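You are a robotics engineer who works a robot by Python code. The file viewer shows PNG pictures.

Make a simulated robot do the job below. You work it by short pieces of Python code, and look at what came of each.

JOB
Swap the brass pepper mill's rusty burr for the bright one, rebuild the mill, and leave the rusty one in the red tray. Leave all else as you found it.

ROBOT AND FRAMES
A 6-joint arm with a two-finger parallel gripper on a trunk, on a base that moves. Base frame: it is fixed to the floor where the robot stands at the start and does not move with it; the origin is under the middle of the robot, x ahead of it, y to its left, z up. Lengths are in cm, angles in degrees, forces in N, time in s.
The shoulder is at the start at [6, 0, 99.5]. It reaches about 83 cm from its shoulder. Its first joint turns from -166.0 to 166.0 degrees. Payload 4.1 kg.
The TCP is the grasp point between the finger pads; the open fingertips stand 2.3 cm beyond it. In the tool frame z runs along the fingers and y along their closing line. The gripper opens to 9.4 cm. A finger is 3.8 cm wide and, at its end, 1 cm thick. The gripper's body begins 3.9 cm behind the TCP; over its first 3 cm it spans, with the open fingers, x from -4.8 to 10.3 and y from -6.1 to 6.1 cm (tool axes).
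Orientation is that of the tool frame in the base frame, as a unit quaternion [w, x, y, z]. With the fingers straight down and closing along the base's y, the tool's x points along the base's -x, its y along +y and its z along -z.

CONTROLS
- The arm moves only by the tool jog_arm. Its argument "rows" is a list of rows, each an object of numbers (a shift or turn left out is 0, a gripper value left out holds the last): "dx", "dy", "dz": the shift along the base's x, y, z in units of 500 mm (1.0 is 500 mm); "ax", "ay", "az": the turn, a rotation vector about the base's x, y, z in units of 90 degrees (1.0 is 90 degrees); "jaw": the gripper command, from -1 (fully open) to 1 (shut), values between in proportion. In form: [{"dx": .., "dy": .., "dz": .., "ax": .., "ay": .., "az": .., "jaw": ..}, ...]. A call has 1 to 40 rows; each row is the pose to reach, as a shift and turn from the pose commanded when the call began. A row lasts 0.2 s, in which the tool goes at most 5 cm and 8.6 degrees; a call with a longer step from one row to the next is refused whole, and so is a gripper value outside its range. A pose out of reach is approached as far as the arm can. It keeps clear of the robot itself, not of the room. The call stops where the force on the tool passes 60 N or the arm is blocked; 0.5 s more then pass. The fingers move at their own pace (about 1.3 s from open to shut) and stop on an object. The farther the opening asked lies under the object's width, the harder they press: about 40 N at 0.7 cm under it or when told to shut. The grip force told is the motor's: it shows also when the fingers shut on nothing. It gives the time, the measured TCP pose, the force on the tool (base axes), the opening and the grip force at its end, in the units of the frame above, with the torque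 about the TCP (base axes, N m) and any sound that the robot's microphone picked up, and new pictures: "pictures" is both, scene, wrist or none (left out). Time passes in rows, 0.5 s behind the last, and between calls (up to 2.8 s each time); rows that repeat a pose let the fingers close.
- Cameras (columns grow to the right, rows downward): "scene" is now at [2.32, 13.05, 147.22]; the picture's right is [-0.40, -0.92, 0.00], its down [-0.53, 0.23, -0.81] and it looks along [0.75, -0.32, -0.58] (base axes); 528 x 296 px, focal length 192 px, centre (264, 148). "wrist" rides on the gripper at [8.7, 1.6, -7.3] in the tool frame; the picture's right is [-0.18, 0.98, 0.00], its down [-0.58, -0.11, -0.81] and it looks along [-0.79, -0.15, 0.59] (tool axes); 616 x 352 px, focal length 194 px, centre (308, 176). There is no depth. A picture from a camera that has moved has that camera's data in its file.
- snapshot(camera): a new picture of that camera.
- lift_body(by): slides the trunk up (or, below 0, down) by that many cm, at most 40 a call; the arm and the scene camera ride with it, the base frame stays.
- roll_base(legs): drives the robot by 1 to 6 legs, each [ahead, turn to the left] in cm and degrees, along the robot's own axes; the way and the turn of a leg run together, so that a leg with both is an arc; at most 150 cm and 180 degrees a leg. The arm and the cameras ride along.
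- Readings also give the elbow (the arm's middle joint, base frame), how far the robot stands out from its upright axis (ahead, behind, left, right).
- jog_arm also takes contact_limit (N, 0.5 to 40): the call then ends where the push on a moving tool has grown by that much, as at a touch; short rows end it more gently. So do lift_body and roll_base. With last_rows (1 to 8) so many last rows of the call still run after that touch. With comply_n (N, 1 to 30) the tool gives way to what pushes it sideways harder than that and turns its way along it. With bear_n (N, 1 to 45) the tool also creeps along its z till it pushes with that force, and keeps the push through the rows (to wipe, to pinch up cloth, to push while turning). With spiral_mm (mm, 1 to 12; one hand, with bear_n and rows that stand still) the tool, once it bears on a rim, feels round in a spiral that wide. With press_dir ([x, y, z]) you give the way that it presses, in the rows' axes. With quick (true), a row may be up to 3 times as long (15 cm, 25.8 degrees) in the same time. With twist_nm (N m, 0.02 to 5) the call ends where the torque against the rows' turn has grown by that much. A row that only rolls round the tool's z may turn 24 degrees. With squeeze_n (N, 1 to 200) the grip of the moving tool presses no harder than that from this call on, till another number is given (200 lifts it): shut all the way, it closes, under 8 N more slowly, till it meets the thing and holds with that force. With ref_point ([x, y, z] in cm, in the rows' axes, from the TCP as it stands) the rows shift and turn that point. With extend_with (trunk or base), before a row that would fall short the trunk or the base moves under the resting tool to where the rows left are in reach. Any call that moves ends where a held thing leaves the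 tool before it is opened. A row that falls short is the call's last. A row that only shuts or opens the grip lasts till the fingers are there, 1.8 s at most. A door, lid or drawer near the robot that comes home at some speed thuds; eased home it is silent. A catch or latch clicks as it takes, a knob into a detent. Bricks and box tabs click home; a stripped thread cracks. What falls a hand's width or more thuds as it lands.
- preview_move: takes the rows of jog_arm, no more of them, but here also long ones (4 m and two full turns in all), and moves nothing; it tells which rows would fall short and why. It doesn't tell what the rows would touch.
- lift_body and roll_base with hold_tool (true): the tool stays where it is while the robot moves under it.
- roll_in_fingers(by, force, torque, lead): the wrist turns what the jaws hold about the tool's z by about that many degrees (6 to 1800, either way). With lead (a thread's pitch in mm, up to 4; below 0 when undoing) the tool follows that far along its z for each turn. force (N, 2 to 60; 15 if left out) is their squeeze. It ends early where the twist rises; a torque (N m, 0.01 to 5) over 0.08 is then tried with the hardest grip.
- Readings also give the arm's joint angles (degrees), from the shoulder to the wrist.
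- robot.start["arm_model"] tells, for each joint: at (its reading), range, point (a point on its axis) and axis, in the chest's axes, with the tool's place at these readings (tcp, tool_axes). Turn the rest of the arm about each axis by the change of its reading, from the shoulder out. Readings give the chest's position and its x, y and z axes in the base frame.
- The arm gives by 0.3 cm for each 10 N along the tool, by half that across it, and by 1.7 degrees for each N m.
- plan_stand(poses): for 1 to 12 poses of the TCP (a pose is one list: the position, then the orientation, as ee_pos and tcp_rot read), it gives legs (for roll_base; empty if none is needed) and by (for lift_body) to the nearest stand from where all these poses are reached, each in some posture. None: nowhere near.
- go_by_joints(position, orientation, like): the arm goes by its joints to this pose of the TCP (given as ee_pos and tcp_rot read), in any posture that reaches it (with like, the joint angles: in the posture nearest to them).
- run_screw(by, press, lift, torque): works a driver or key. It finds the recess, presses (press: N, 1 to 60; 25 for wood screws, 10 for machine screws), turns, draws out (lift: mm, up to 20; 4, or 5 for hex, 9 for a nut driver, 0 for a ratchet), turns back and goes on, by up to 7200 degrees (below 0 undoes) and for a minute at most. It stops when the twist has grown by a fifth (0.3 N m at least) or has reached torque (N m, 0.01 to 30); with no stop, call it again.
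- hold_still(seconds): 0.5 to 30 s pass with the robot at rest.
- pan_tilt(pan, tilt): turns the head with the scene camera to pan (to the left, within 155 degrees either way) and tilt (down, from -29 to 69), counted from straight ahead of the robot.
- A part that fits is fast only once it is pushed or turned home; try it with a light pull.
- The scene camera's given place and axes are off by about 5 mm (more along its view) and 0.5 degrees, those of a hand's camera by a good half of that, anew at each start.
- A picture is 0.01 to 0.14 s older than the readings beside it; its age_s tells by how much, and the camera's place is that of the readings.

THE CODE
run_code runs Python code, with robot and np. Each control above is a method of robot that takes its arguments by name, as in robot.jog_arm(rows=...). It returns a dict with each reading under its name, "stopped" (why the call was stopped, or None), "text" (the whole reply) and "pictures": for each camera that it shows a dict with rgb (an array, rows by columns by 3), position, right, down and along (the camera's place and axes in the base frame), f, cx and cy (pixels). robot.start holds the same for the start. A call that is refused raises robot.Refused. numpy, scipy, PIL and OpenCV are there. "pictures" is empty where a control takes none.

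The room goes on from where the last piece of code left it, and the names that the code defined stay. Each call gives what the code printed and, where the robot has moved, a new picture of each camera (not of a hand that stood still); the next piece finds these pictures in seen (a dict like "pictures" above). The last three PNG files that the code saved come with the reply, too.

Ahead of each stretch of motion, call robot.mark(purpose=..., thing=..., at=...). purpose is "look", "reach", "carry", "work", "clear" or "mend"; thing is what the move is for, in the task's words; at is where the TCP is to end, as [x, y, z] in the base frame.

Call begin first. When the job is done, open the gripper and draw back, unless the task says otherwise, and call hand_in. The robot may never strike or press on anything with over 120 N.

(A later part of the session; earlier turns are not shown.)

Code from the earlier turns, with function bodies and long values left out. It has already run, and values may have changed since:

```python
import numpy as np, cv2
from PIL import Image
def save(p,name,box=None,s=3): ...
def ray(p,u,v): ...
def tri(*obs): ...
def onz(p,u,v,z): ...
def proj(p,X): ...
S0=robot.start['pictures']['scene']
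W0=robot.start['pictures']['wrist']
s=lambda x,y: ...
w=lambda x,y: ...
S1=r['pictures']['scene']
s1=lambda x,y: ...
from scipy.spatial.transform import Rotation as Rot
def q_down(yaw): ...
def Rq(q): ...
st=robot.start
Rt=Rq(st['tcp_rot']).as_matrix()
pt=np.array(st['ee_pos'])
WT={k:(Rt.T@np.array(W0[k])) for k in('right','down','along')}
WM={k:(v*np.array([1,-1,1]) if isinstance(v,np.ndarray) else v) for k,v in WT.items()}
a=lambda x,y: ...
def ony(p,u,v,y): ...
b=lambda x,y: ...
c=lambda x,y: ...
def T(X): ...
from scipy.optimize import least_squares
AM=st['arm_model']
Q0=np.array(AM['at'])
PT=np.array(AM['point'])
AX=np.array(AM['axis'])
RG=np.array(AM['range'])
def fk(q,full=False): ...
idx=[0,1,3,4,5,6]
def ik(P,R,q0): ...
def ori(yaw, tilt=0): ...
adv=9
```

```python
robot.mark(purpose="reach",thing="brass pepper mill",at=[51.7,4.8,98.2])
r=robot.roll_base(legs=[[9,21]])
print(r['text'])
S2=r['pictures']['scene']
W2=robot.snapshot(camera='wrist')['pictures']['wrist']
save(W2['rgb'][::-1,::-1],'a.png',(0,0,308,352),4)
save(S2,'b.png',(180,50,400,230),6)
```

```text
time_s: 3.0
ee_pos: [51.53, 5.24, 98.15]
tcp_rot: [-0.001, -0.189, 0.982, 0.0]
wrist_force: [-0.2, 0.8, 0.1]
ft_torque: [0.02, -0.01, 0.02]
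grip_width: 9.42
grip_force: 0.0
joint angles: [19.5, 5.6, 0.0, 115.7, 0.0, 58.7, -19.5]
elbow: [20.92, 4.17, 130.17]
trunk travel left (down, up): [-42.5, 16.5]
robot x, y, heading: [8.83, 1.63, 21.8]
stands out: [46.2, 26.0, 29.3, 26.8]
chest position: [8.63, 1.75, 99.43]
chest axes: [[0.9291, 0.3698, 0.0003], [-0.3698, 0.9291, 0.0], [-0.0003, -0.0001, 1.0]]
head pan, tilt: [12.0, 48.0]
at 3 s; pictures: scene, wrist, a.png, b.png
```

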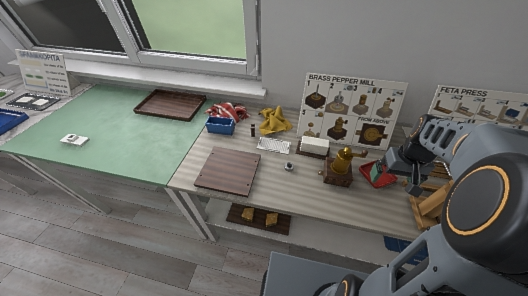

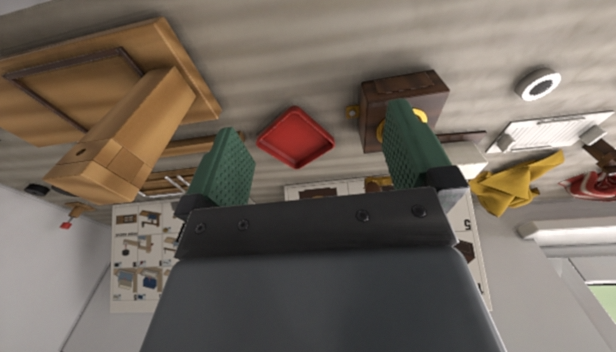

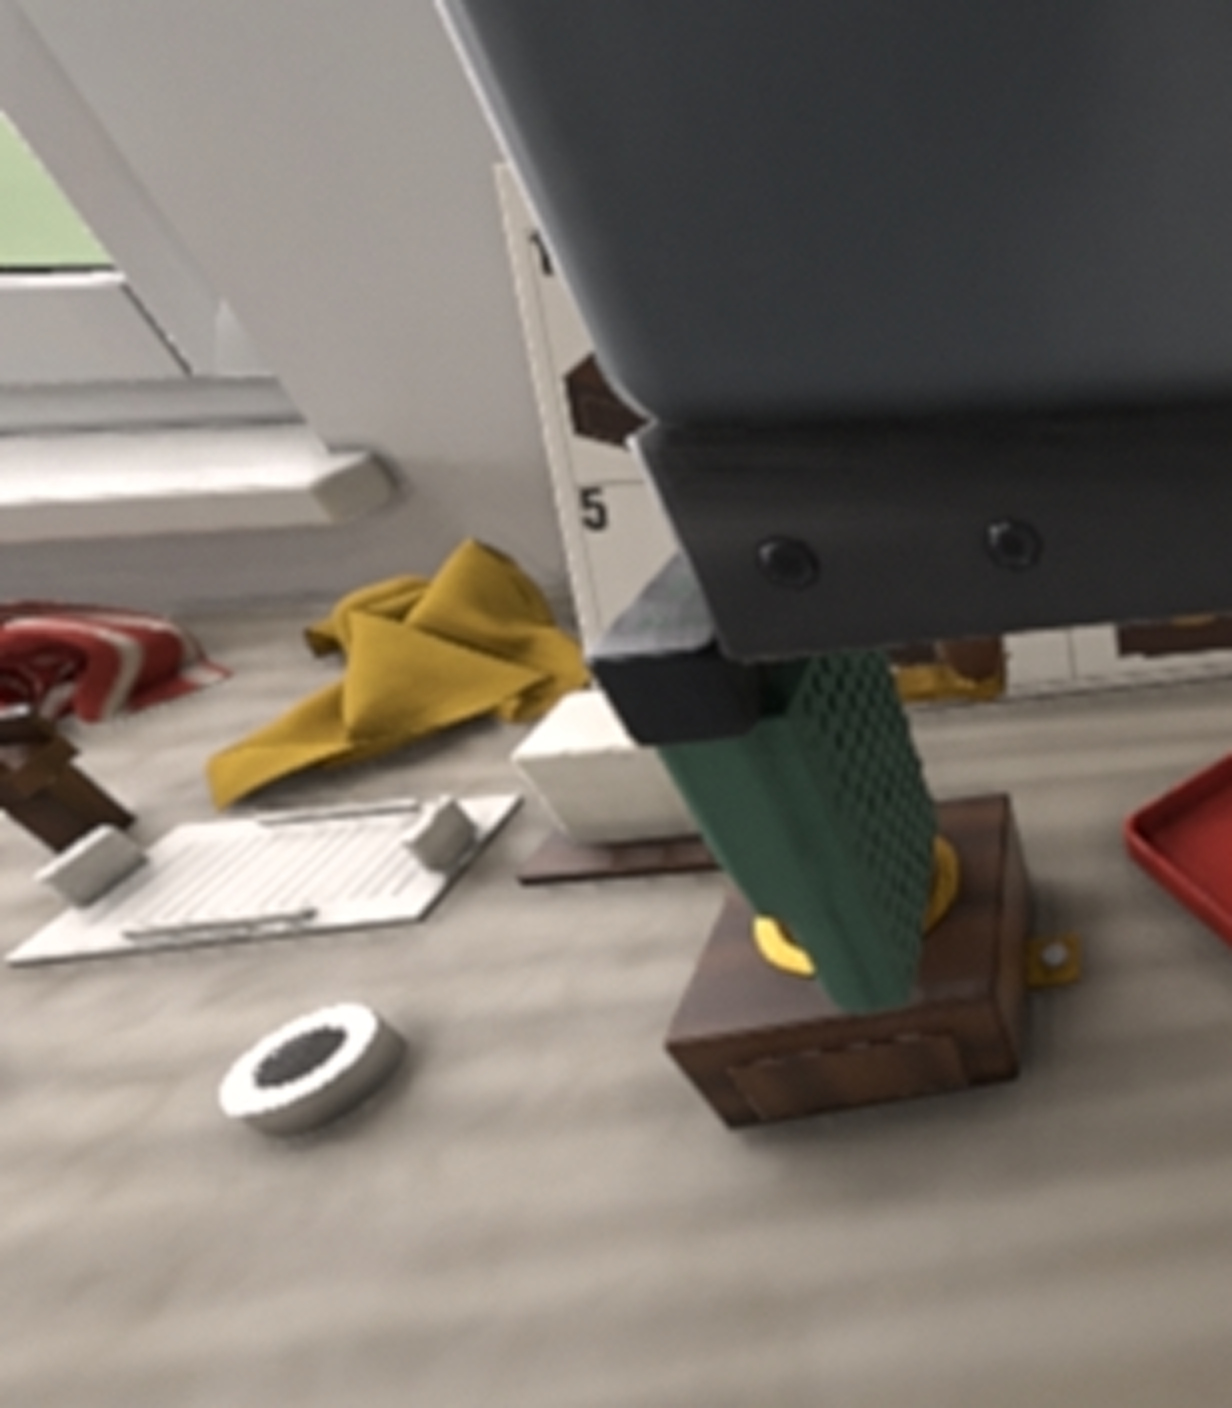

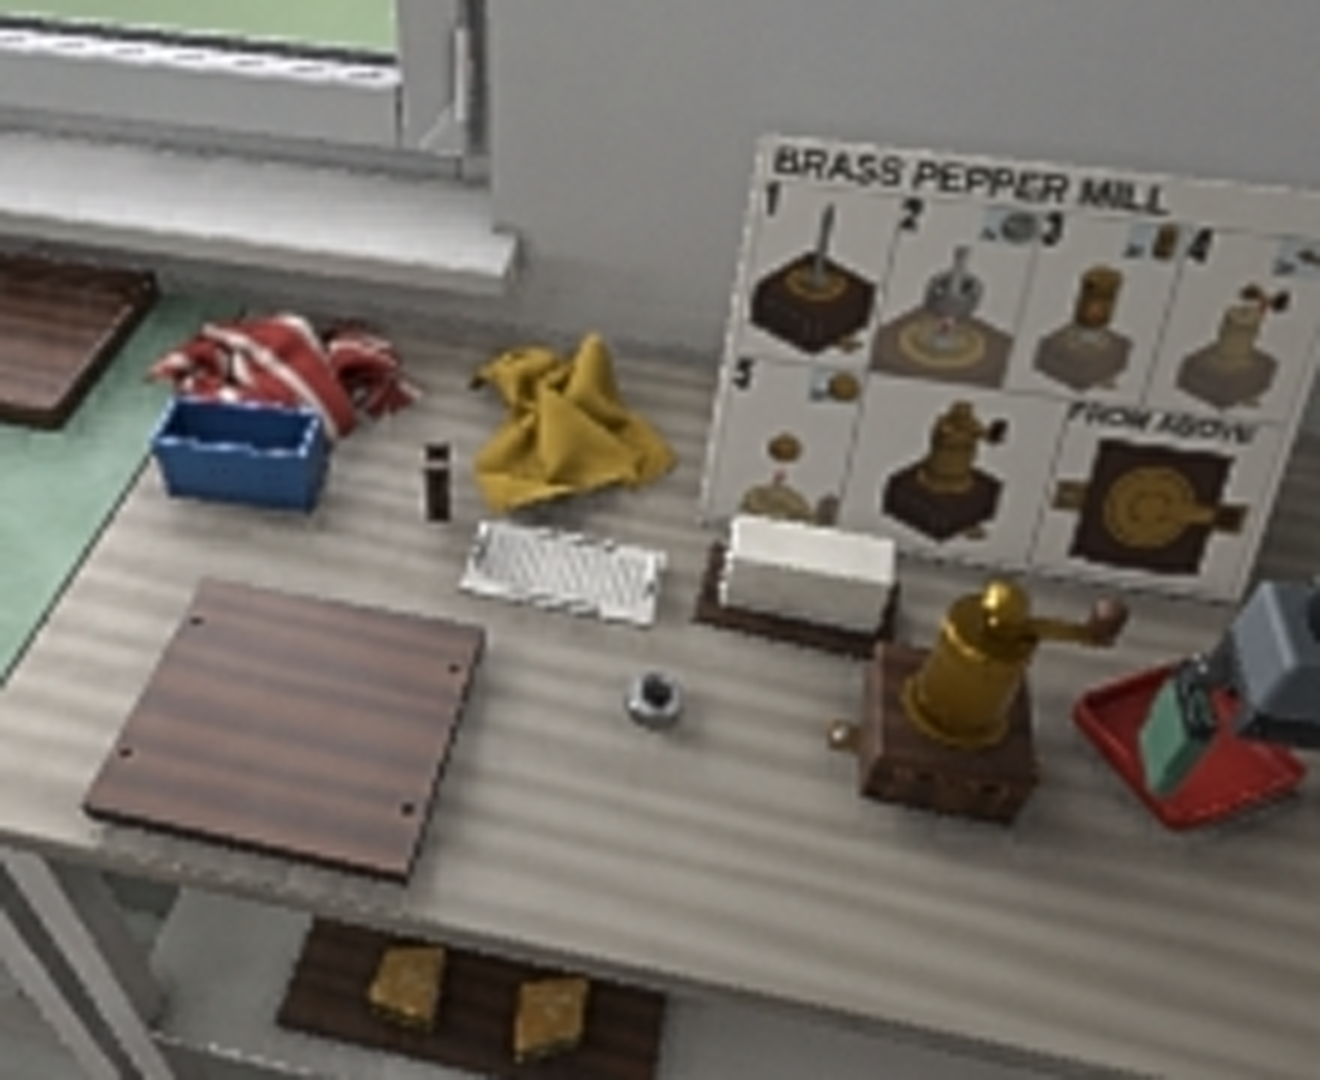

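```python
from scipy.spatial.transform import Slerp
from scipy.interpolate import PchipInterpolator
LAST=r
CMD={'p':np.array(r['ee_pos'],float),'R':Rq(r['tcp_rot']).as_matrix(),'jaw':-1.0}
def jaw_of(wd): return float(np.clip(1-2*wd/9.42,-1,1))
def sync(r):
    CMD['p']=np.array(r['ee_pos'],float);CMD['R']=Rq(r['tcp_rot']).as_matrix()
def mkrow(p,R,jaw=None):
    d=(np.array(p)-CMD['p'])/50;a_=Rot.from_matrix(R@CMD['R'].T).as_rotvec(degrees=True)/90
    row=dict(dx=float(d[0]),dy=float(d[1]),dz=float(d[2]),ax=float(a_[0]),ay=float(a_[1]),az=float(a_[2]))
    if jaw is not None: row['jaw']=float(jaw)
    return row
def path(wps,v=3.0,wv=6.5,ease=True):
    """wps: list of (p,R); smooth path from the commanded pose, v cm and wv deg per row at most"""
    P=[CMD['p']]+[np.array(x[0],float) for x in wps];Rs=[CMD['R']]+[x[1] if x[1] is not None else None for x in wps]
    for i in range(1,len(Rs)):
        if Rs[i] is None: Rs[i]=Rs[i-1]
    RR=Rot.from_matrix(np.array(Rs))
    seg=[max(np.linalg.norm(P[i+1]-P[i])/v,np.degrees((RR[i+1]*RR[i].inv()).magnitude())/wv,1e-3) for i in range(len(P)-1)]
    tt=np.r_[0,np.cumsum(seg)];f=PchipInterpolator(tt,np.array(P));sl=Slerp(tt,RR)
    n=int(np.ceil(tt[-1]))+(2 if ease else 0);n=max(n,1)
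    while True:
        wts=np.ones(n)
        if ease and n>=4: wts[0]=.45;wts[-1]=.3;wts[-2]=.7
        ts=np.clip(np.cumsum(wts)/wts.sum()*tt[-1],0,tt[-1])
        ps=f(ts);rs=sl(ts)
        st_=np.linalg.norm(np.diff(np.vstack([P[0],ps]),axis=0),axis=1).max()
        if st_<=min(4.9,v*1.4): break
        n+=1
    return [(ps[i],rs[i].as_matrix()) for i in range(n)]
def show(r):
    R=Rq(r['tcp_rot']).as_matrix()
    print('t',r['time_s'],'pos',r['ee_pos'],'cmd',CMD['p'].round(2),'roterr',Rot.from_matrix(R@CMD['R'].T).as_rotvec(degrees=True).round(2),'F',r['wrist_force'],'T',r['ft_torque'],'w',r['grip_width'],'gf',r['grip_force'],'q',r['joint angles'],'stop',r['stopped'])
    extra=[l for l in r['text'].split('\n') if not l.startswith(('time_s','ee_pos','tcp_rot','wrist_force','ft_torque','grip_','joint angles','elbow','trunk travel','robot x','stands out','chest','head pan'))]
    if extra: print('   ',extra)
def run(poses,jaws=None,**kw):
    global LAST
    if jaws is None or np.isscalar(jaws): jaws=[jaws]*len(poses)
    rows=[mkrow(p,R,j) for (p,R),j in zip(poses,jaws)]
    r=robot.jog_arm(rows=rows,**kw);LAST=r
    if r['stopped'] or 'bear_n' in kw or 'comply_n' in kw: sync(r)
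    else: CMD['p']=np.array(poses[-1][0],float);CMD['R']=poses[-1][1]
    show(r);return r
def go(wps,jaw=None,v=3.0,wv=6.5,ease=True,**kw):
    return run(path(wps,v,wv,ease),jaw,**kw)
def snap(c='wrist'): return robot.snapshot(camera=c)['pictures'][c]
robot.mark(purpose="reach",thing="top nut of the pepper mill",at=[58.3,20.2,95.2])
r=go([([55.0,12.5,102.0],ori(62))],jaw=jaw_of(7),pictures='both')
W3=r['pictures']['wrist'];S3=r['pictures']['scene']
save(W3['rgb'][::-1,::-1],'a.png',None,2.5)
```

```text
t 5.2 pos [54.91, 12.55, 102.0] cmd [ 55.   12.5 102. ] roterr [ 0.16 -0.04  0.16] F [0.0, 0.5, 0.6] T [0.01, 0.01, -0.02] w 7.0 gf 0.0 q [9.7, 10.4, 0.0, 102.6, 0.1, 67.0, -50.2] stop None
    ["joints allow a turn about the tool's z of: [220.0, -120.0]"]
at 5 s; pictures: scene, wrist, a.png
```

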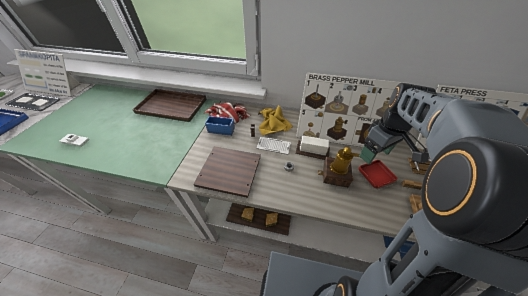

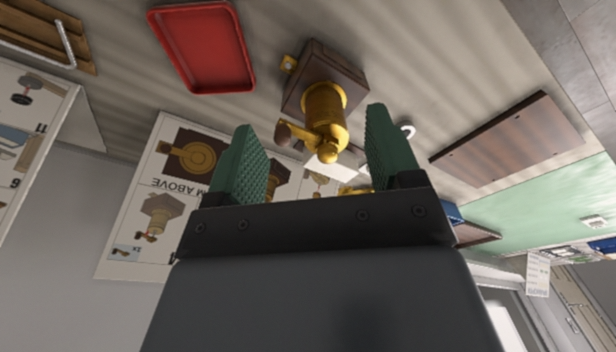

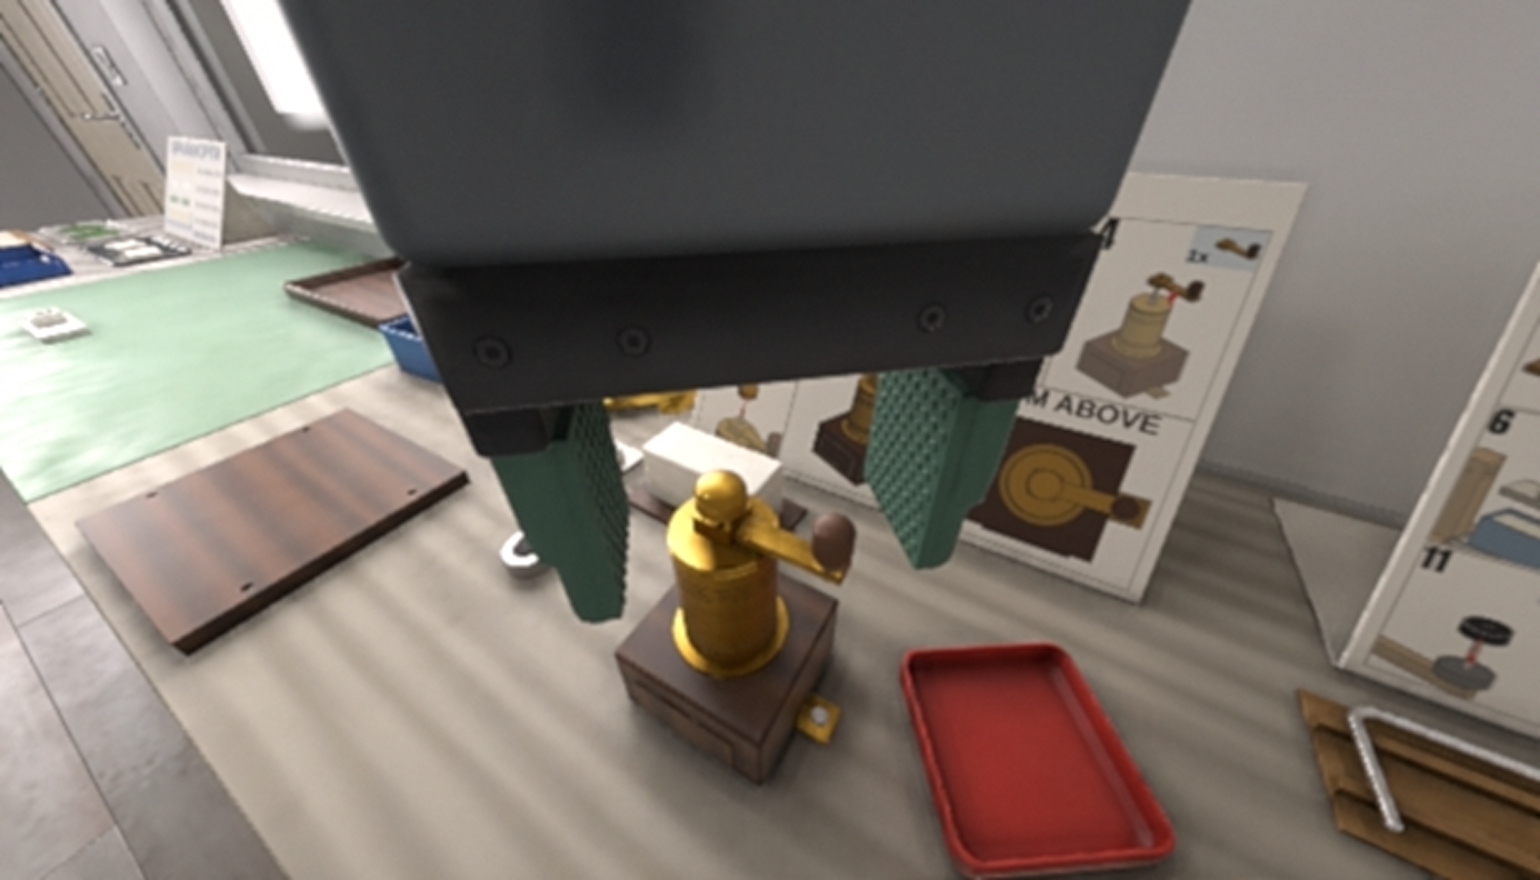

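```python
from PIL import ImageDraw
def crop(p,name,box,s=8,pts=None,lines=None,grid=10,gamma=1.0):
    x0,y0,x1,y1=box
    im=p['rgb'][y0:y1,x0:x1]
    if gamma!=1: im=(255*(im/255.)**gamma).astype(np.uint8)
    im=cv2.resize(np.ascontiguousarray(im),None,fx=s,fy=s,interpolation=cv2.INTER_CUBIC)
    I=Image.fromarray(im);D=ImageDraw.Draw(I)
    f=lambda u,v:((u-x0+.5)*s-.5,(v-y0+.5)*s-.5)
    if grid:
        for u in range((x0//grid+1)*grid,x1,grid): X=f(u,0)[0];D.line([(X,0),(X,8)],fill=(0,255,255));D.text((X+2,8),str(u),fill=(0,255,255))
        for v in range((y0//grid+1)*grid,y1,grid): Y=f(0,v)[1];D.line([(0,Y),(8,Y)],fill=(0,255,255));D.text((10,Y-5),str(v),fill=(0,255,255))
    for X in (pts or []):
        u,v=f(*proj(p,X));D.ellipse([u-2,v-2,u+2,v+2],fill=(0,255,0))
    for L in (lines or []):
        for X in L:
            u,v=f(*proj(p,X));D.ellipse([u-1,v-1,u+1,v+1],fill=(0,255,255))
    I.save(name)
    return lambda X,Y:(p,x0+(X+.5)/s-.5,y0+(Y+.5)/s-.5)
def circ(c,rad,n=48): return [np.array(c)+rad*np.array([np.cos(t),np.sin(t),0]) for t in np.linspace(0,2*np.pi,n,endpoint=False)]
c3=crop(W3,'a.png',(265,30,385,200),8,gamma=.8)
c0=crop(W0,'b.png',(465,60,616,225),8,gamma=.8)
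c2=crop(W2,'c.png',(335,55,465,195),8,gamma=.8)
```

```text
at 5 s; pictures: a.png, b.png, c.png
```

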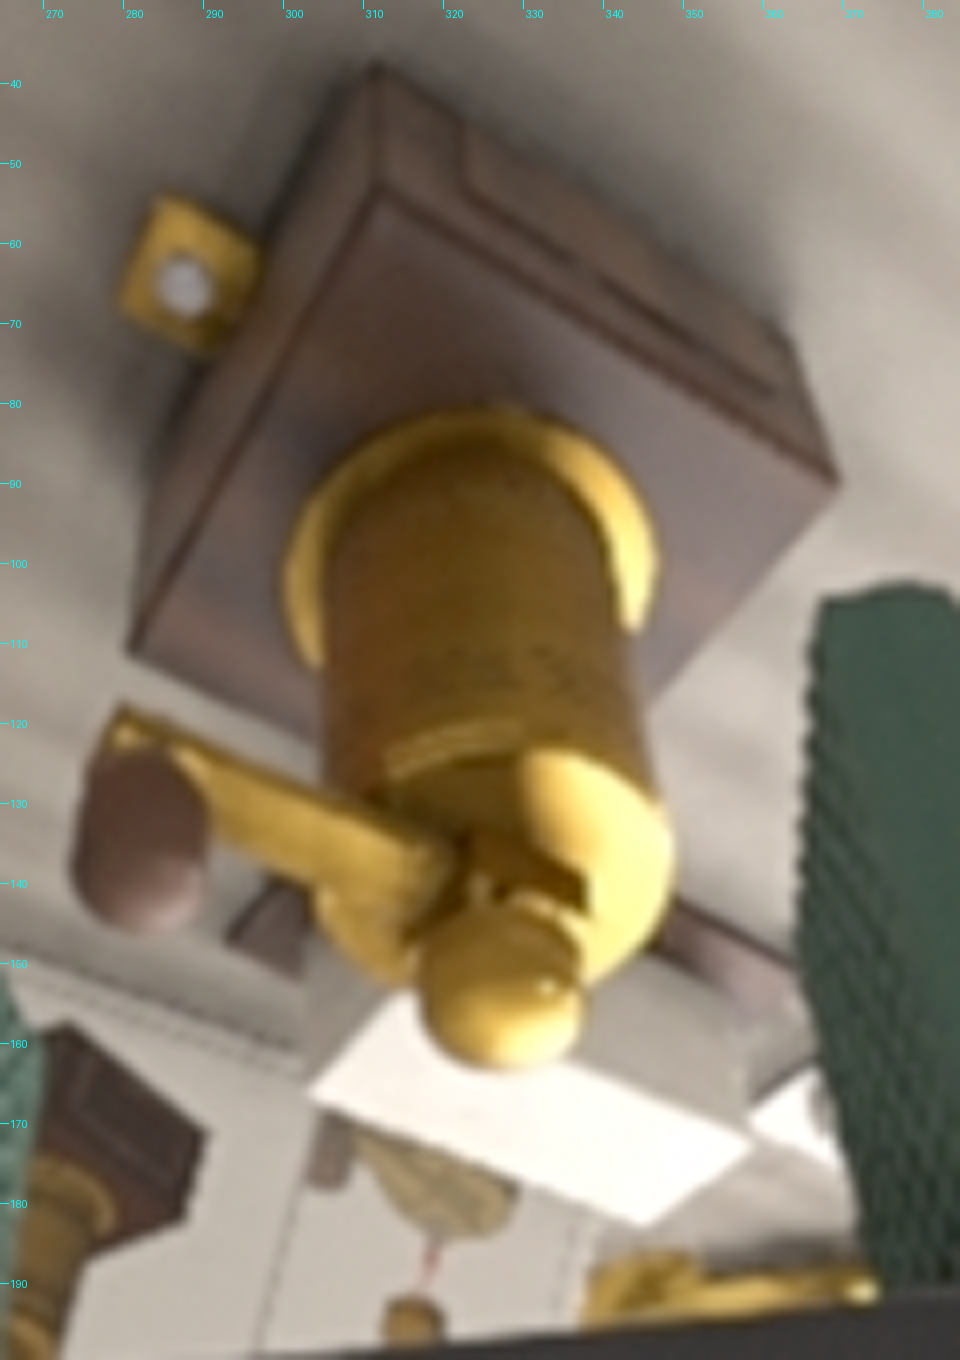

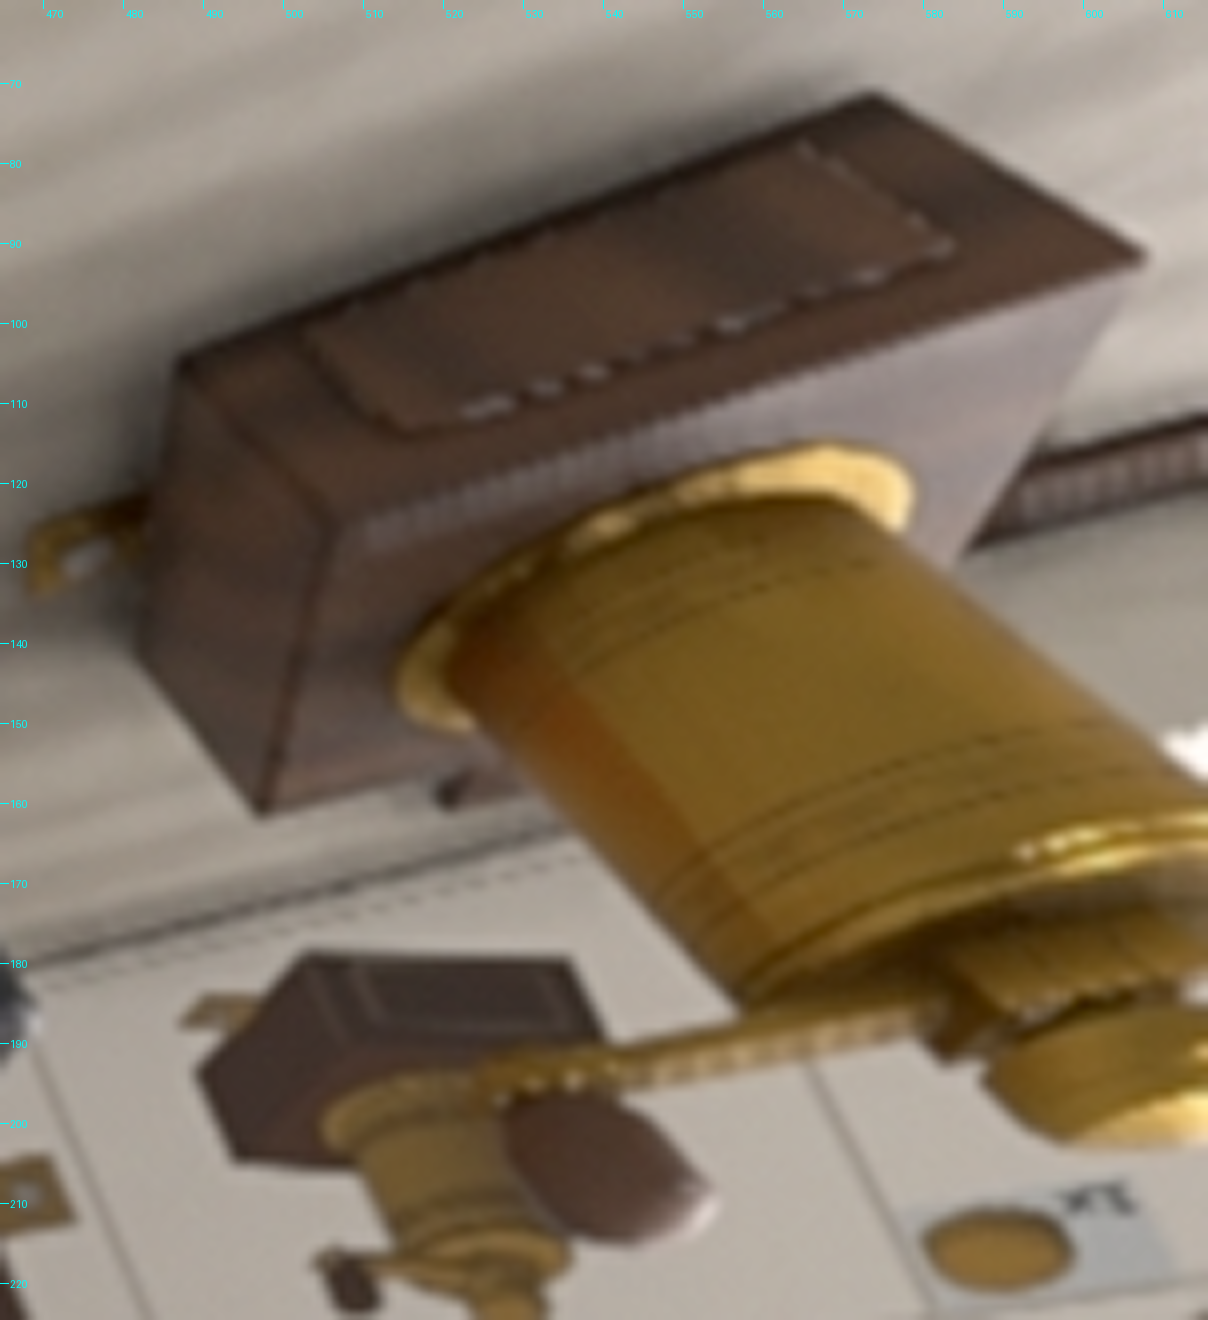

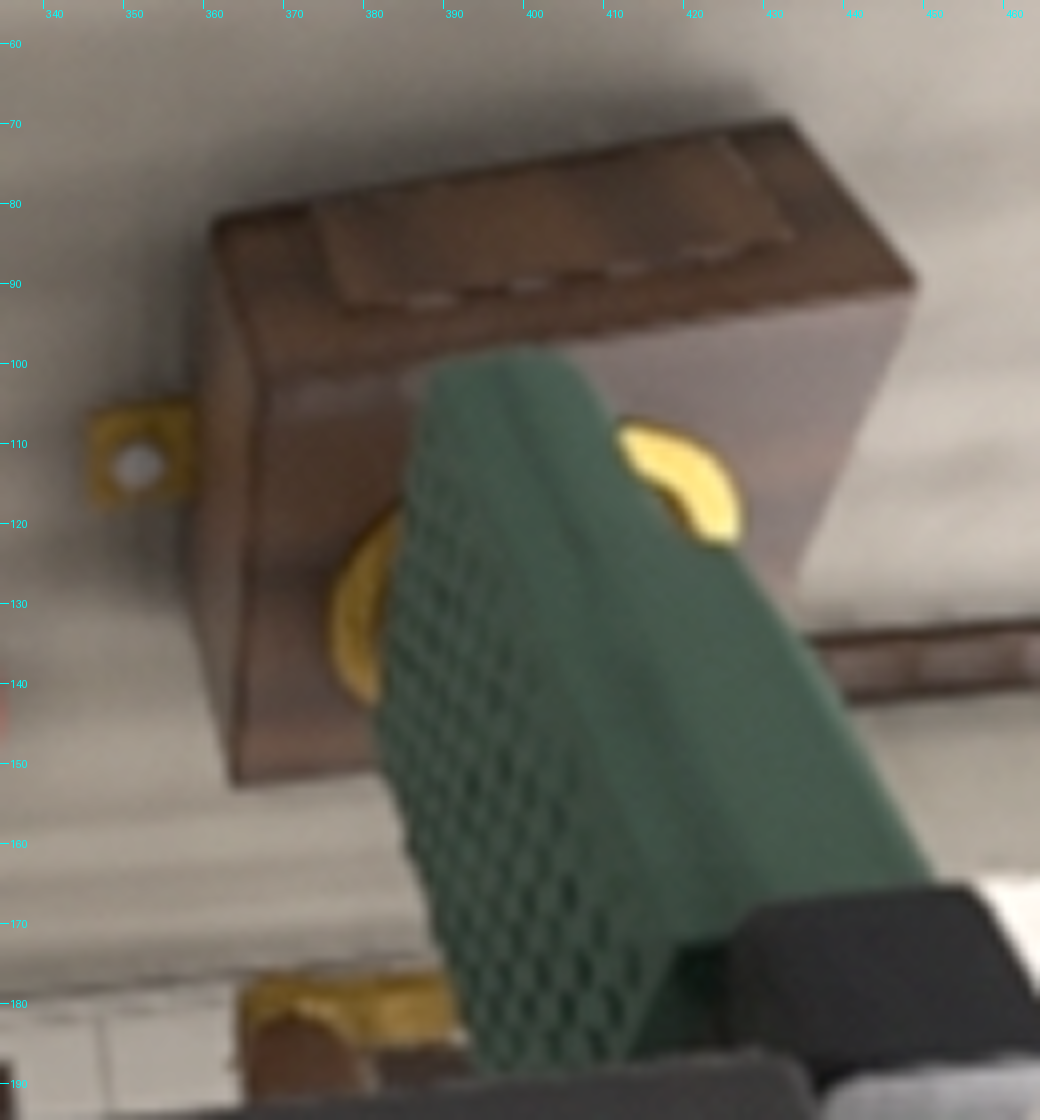

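```python
OBS=dict(
 FLt=[c0(1148,258),c2(918,283),c3(842,485)],
 FRt=[c0(331,522),c2(261,379),c3(381,195)],
 BRt=[c0(259,818),c2(232,786),c3(127,654)],
 FLb=[c0(874,91),c2(789,117),c3(790,335)],
 FRb=[c0(178,357),c2(213,219),c3(377,61)],
 screw=[c0(82,556),c2(137,466),c3(186,285)])
X={}
for k,o in OBS.items():
    X[k],e=tri(*o);print(k,X[k],e, 'W2+W3',tri(*o[1:]))
ctr=(X['FLt']+X['BRt'])/2;print(ctr,np.linalg.norm(X['FLt']-X['FRt']),np.linalg.norm(X['BRt']-X['FRt']))
d=X['FRt']-X['FLt'];print(np.degrees(np.arctan2(d[1],d[0])));d=X['BRt']-X['FRt'];print(np.degrees(np.arctan2(d[1],d[0])))
print('knob',tri(c0(608,1170),c3(140,838)))
print('armtip',tri(c0(478,1078),c2(242,985),c3(120,712)))
print('hub',tri(c0(1005,1015),c3(478,880)),tri(c0(948,1063),c3(408,945)))
```

```text
FLt [51.85 22.72 83.28] [0.03, 0.04, 0.01] W2+W3 (array([51.85, 22.8 , 83.18]), [0.01, 0.01])
FRt [55.47 13.93 82.98] [0.07, 0.08, 0.06] W2+W3 (array([55.55, 14.06, 82.67]), [0.03, 0.03])
BRt [64.39 17.38 83.04] [0.05, 0.06, 0.01] W2+W3 (array([64.53, 17.5 , 82.82]), [0.01, 0.01])
FLb [51.79 22.61 78.18] [0.0, 0.08, 0.08] W2+W3 (array([51.78, 22.58, 78.23]), [0.08, 0.08])
FRb [55.4  13.87 78.03] [0.06, 0.05, 0.02] W2+W3 (array([55.37, 13.88, 78.05]), [0.02, 0.02])
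screw [60.52 14.44 78.11] [0.09, 0.03, 0.06] W2+W3 (array([60.45, 14.45, 78.17]), [0.01, 0.01])
[58.12 20.05 83.16] 9.510967353534548 9.564125678806192
-67.6165865948076
21.145039950137193
knob (array([60.19, 14.68, 93.73]), [0.02, 0.02])
armtip (array([60.13, 14.01, 91.8 ]), [0.14, 0.16, 0.02])
hub (array([57.62, 18.74, 92.84]), [0.06, 0.06]) (array([59.2 , 19.24, 92.79]), [0.02, 0.02])
at 5 s; pictures: none, as the robot has not moved
```

```python
M=np.array([58.15,20.1])
def C(z,r_,c=None,n=48): 
    c=M if c is None else c
    return circ([c[0],c[1],z],r_,n)
L=[C(83.25,3.15),C(83.3,2.45),C(91.3,2.45),C(93.1,1.1,n=24),C(94.0,1.1,n=24)]
crop(W3,'a.png',(265,60,385,180),8,lines=L,pts=[[*M,94.5]],gamma=.8)
crop(W0,'b.png',(495,100,616,225),8,lines=L,gamma=.8)
```

```text
at 5 s; pictures: a.png, b.png
```

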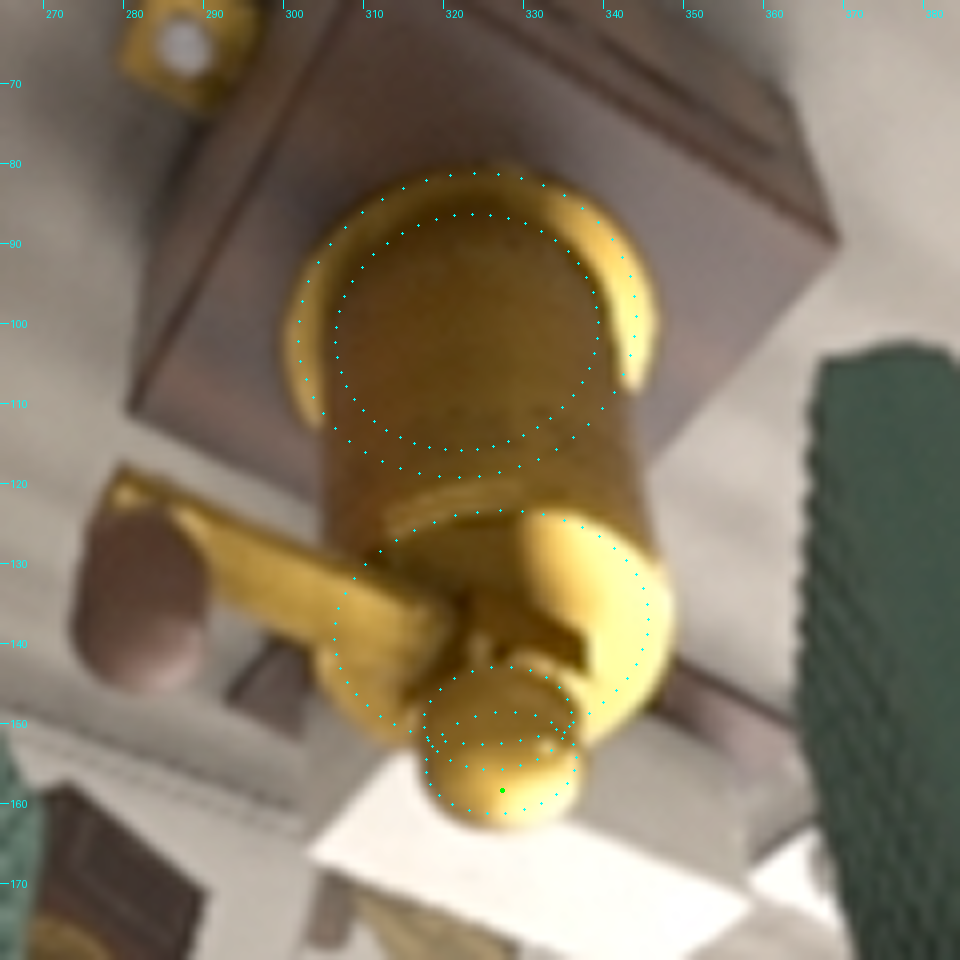

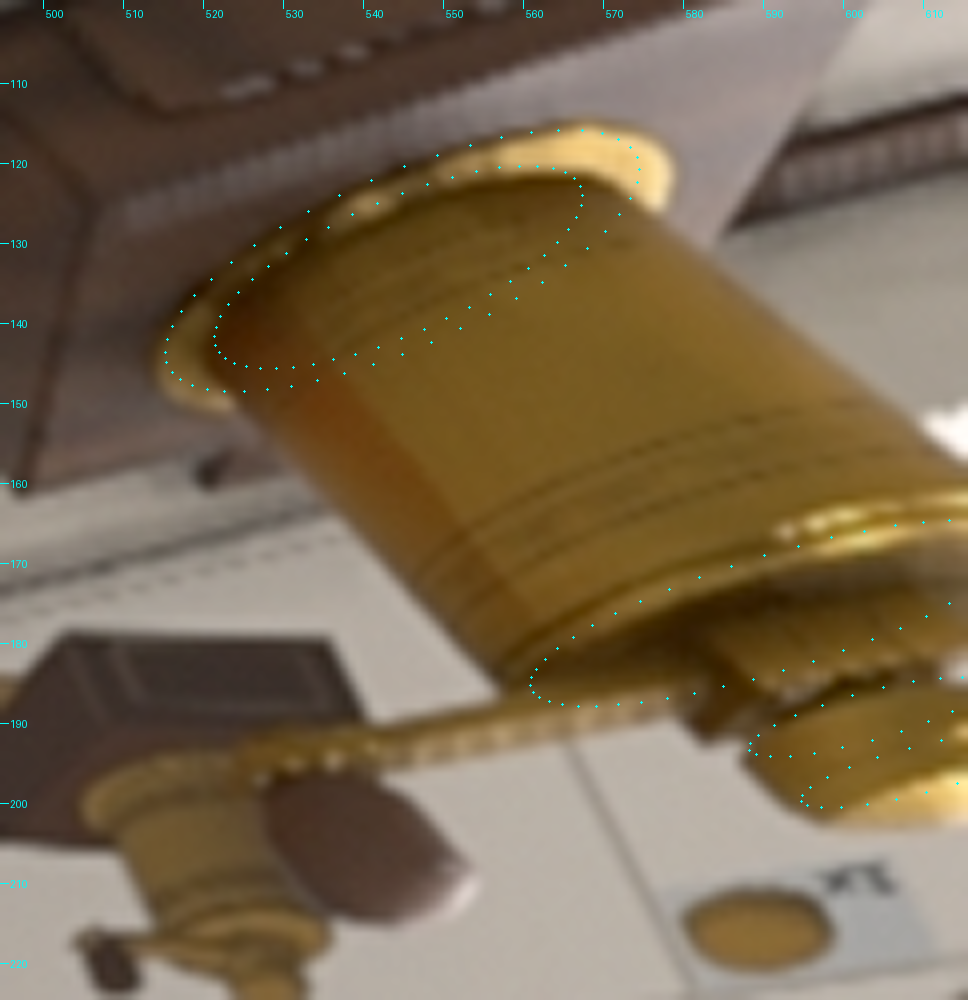

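```python
M=np.array([58.2,20.2]);YAW=111
r=go([([57.6,18.6,101.0],ori(98)),([*M,98.3],ori(YAW))],jaw=jaw_of(4.4),pictures='both')
W4=r['pictures']['wrist'];S4=r['pictures']['scene']
L=[C(83.25,3.45),C(83.4,2.7),C(91.3,2.65),C(93.1,1.2,n=24),C(94.0,1.2,n=24)]
c4=crop(W4,'a.png',(225,30,375,200),7,lines=L,pts=[[*M,94.5]],gamma=.8)
save(W4['rgb'][::-1,::-1],'b.png',(400,60,616,260),6)
crop(S4,'c.png',(310,90,410,195),10)
```

```text
t 7.7 pos [58.12, 20.25, 98.05] cmd [58.2 20.2 98.3] roterr [0.   0.   0.19] F [-0.8, -0.3, -0.2] T [0.0, -0.02, -0.01] w 4.39 gf 0.0 q [1.1, 21.7, 0.0, 94.0, -0.2, 64.3, -90.4] stop None
    ["joints allow a turn about the tool's z of: [260.0, -80.0]"]
at 8 s; pictures: scene, wrist, a.png, b.png, c.png
```

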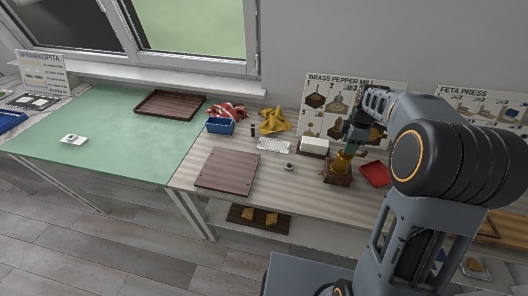

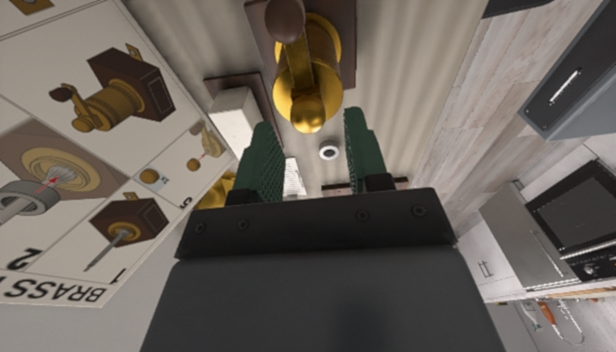

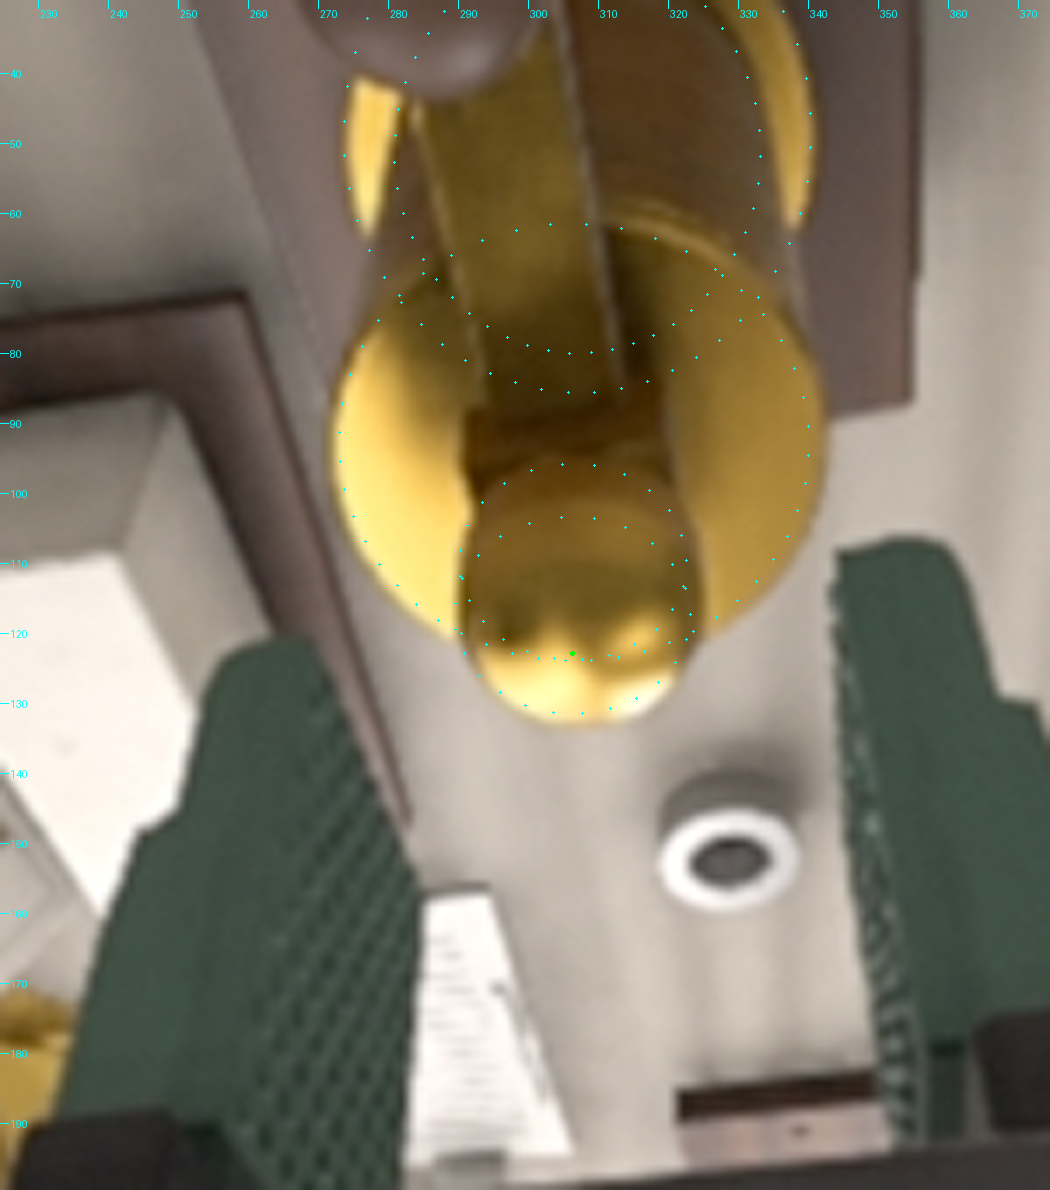

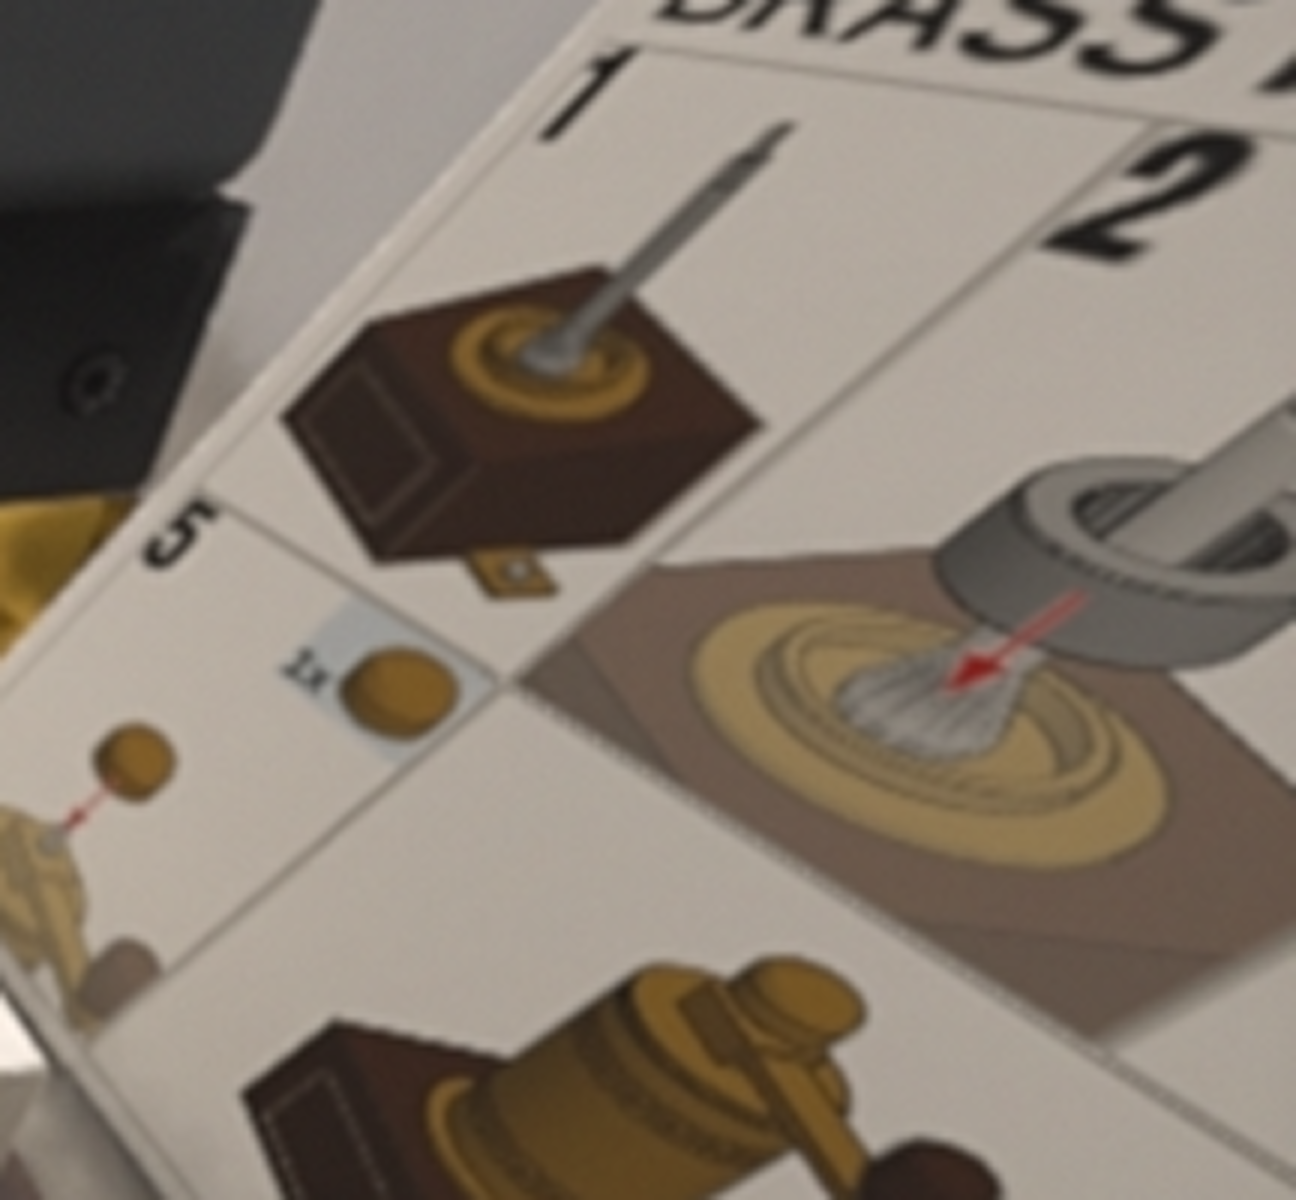

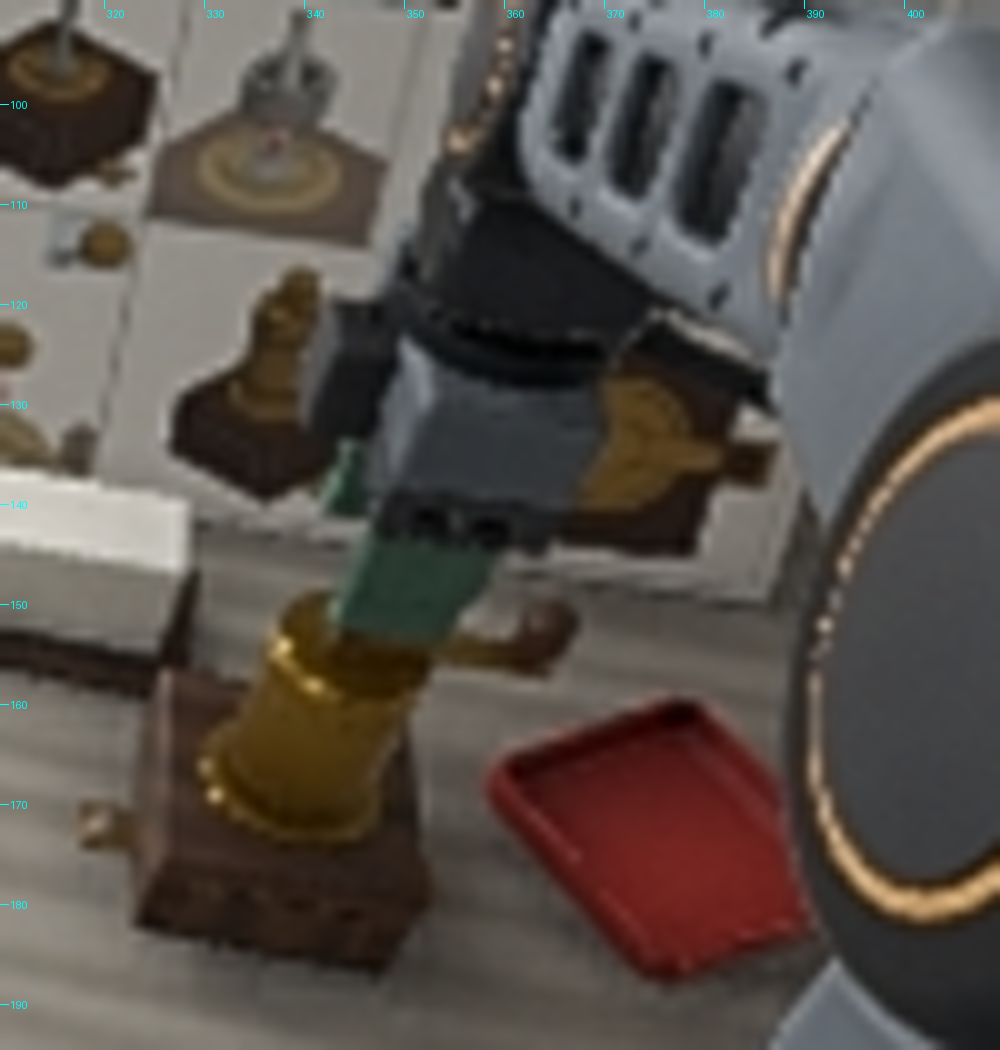

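```python
def toolcam(p,r):
    R=Rq(r['tcp_rot']).as_matrix();t=np.array(r['ee_pos'])
    o={k:(R.T@np.array(p[k])) for k in('right','down','along')};o['position']=R.T@(np.array(p['position'])-t)
    for k in('f','cx','cy','rgb'):o[k]=p[k]
    return o
R4=r
T4=toolcam(W4,r);print(T4['position'],T4['along'])
def fingers(wd):
    L=[]
    for sg in(-1,1):
        y=sg*wd/2
        L+= [[1.9,y,z] for z in np.linspace(-2,2.3,14)]+[[x,y,2.3] for x in np.linspace(-1.9,1.9,12)]+[[-1.9,y,z] for z in np.linspace(-2,2.3,14)]+[[1.9,y+sg*k,2.3] for k in(.25,.5,.75,1)]
    return L
crop(T4,'a.png',(215,95,405,210),8,lines=[fingers(4.39)],gamma=.6)
T0=dict(WT);T0['rgb']=W0['rgb']
crop(T0,'b.png',(170,90,480,215),5,lines=[fingers(9.42)],gamma=.6)
c4b=crop(W4,'c.png',(180,0,380,130),7,gamma=.7)
```

```text
[ 8.59232035  1.71144122 -7.46      ] [-0.7907248  -0.15198665  0.593     ]
at 8 s; pictures: a.png, b.png, c.png
```

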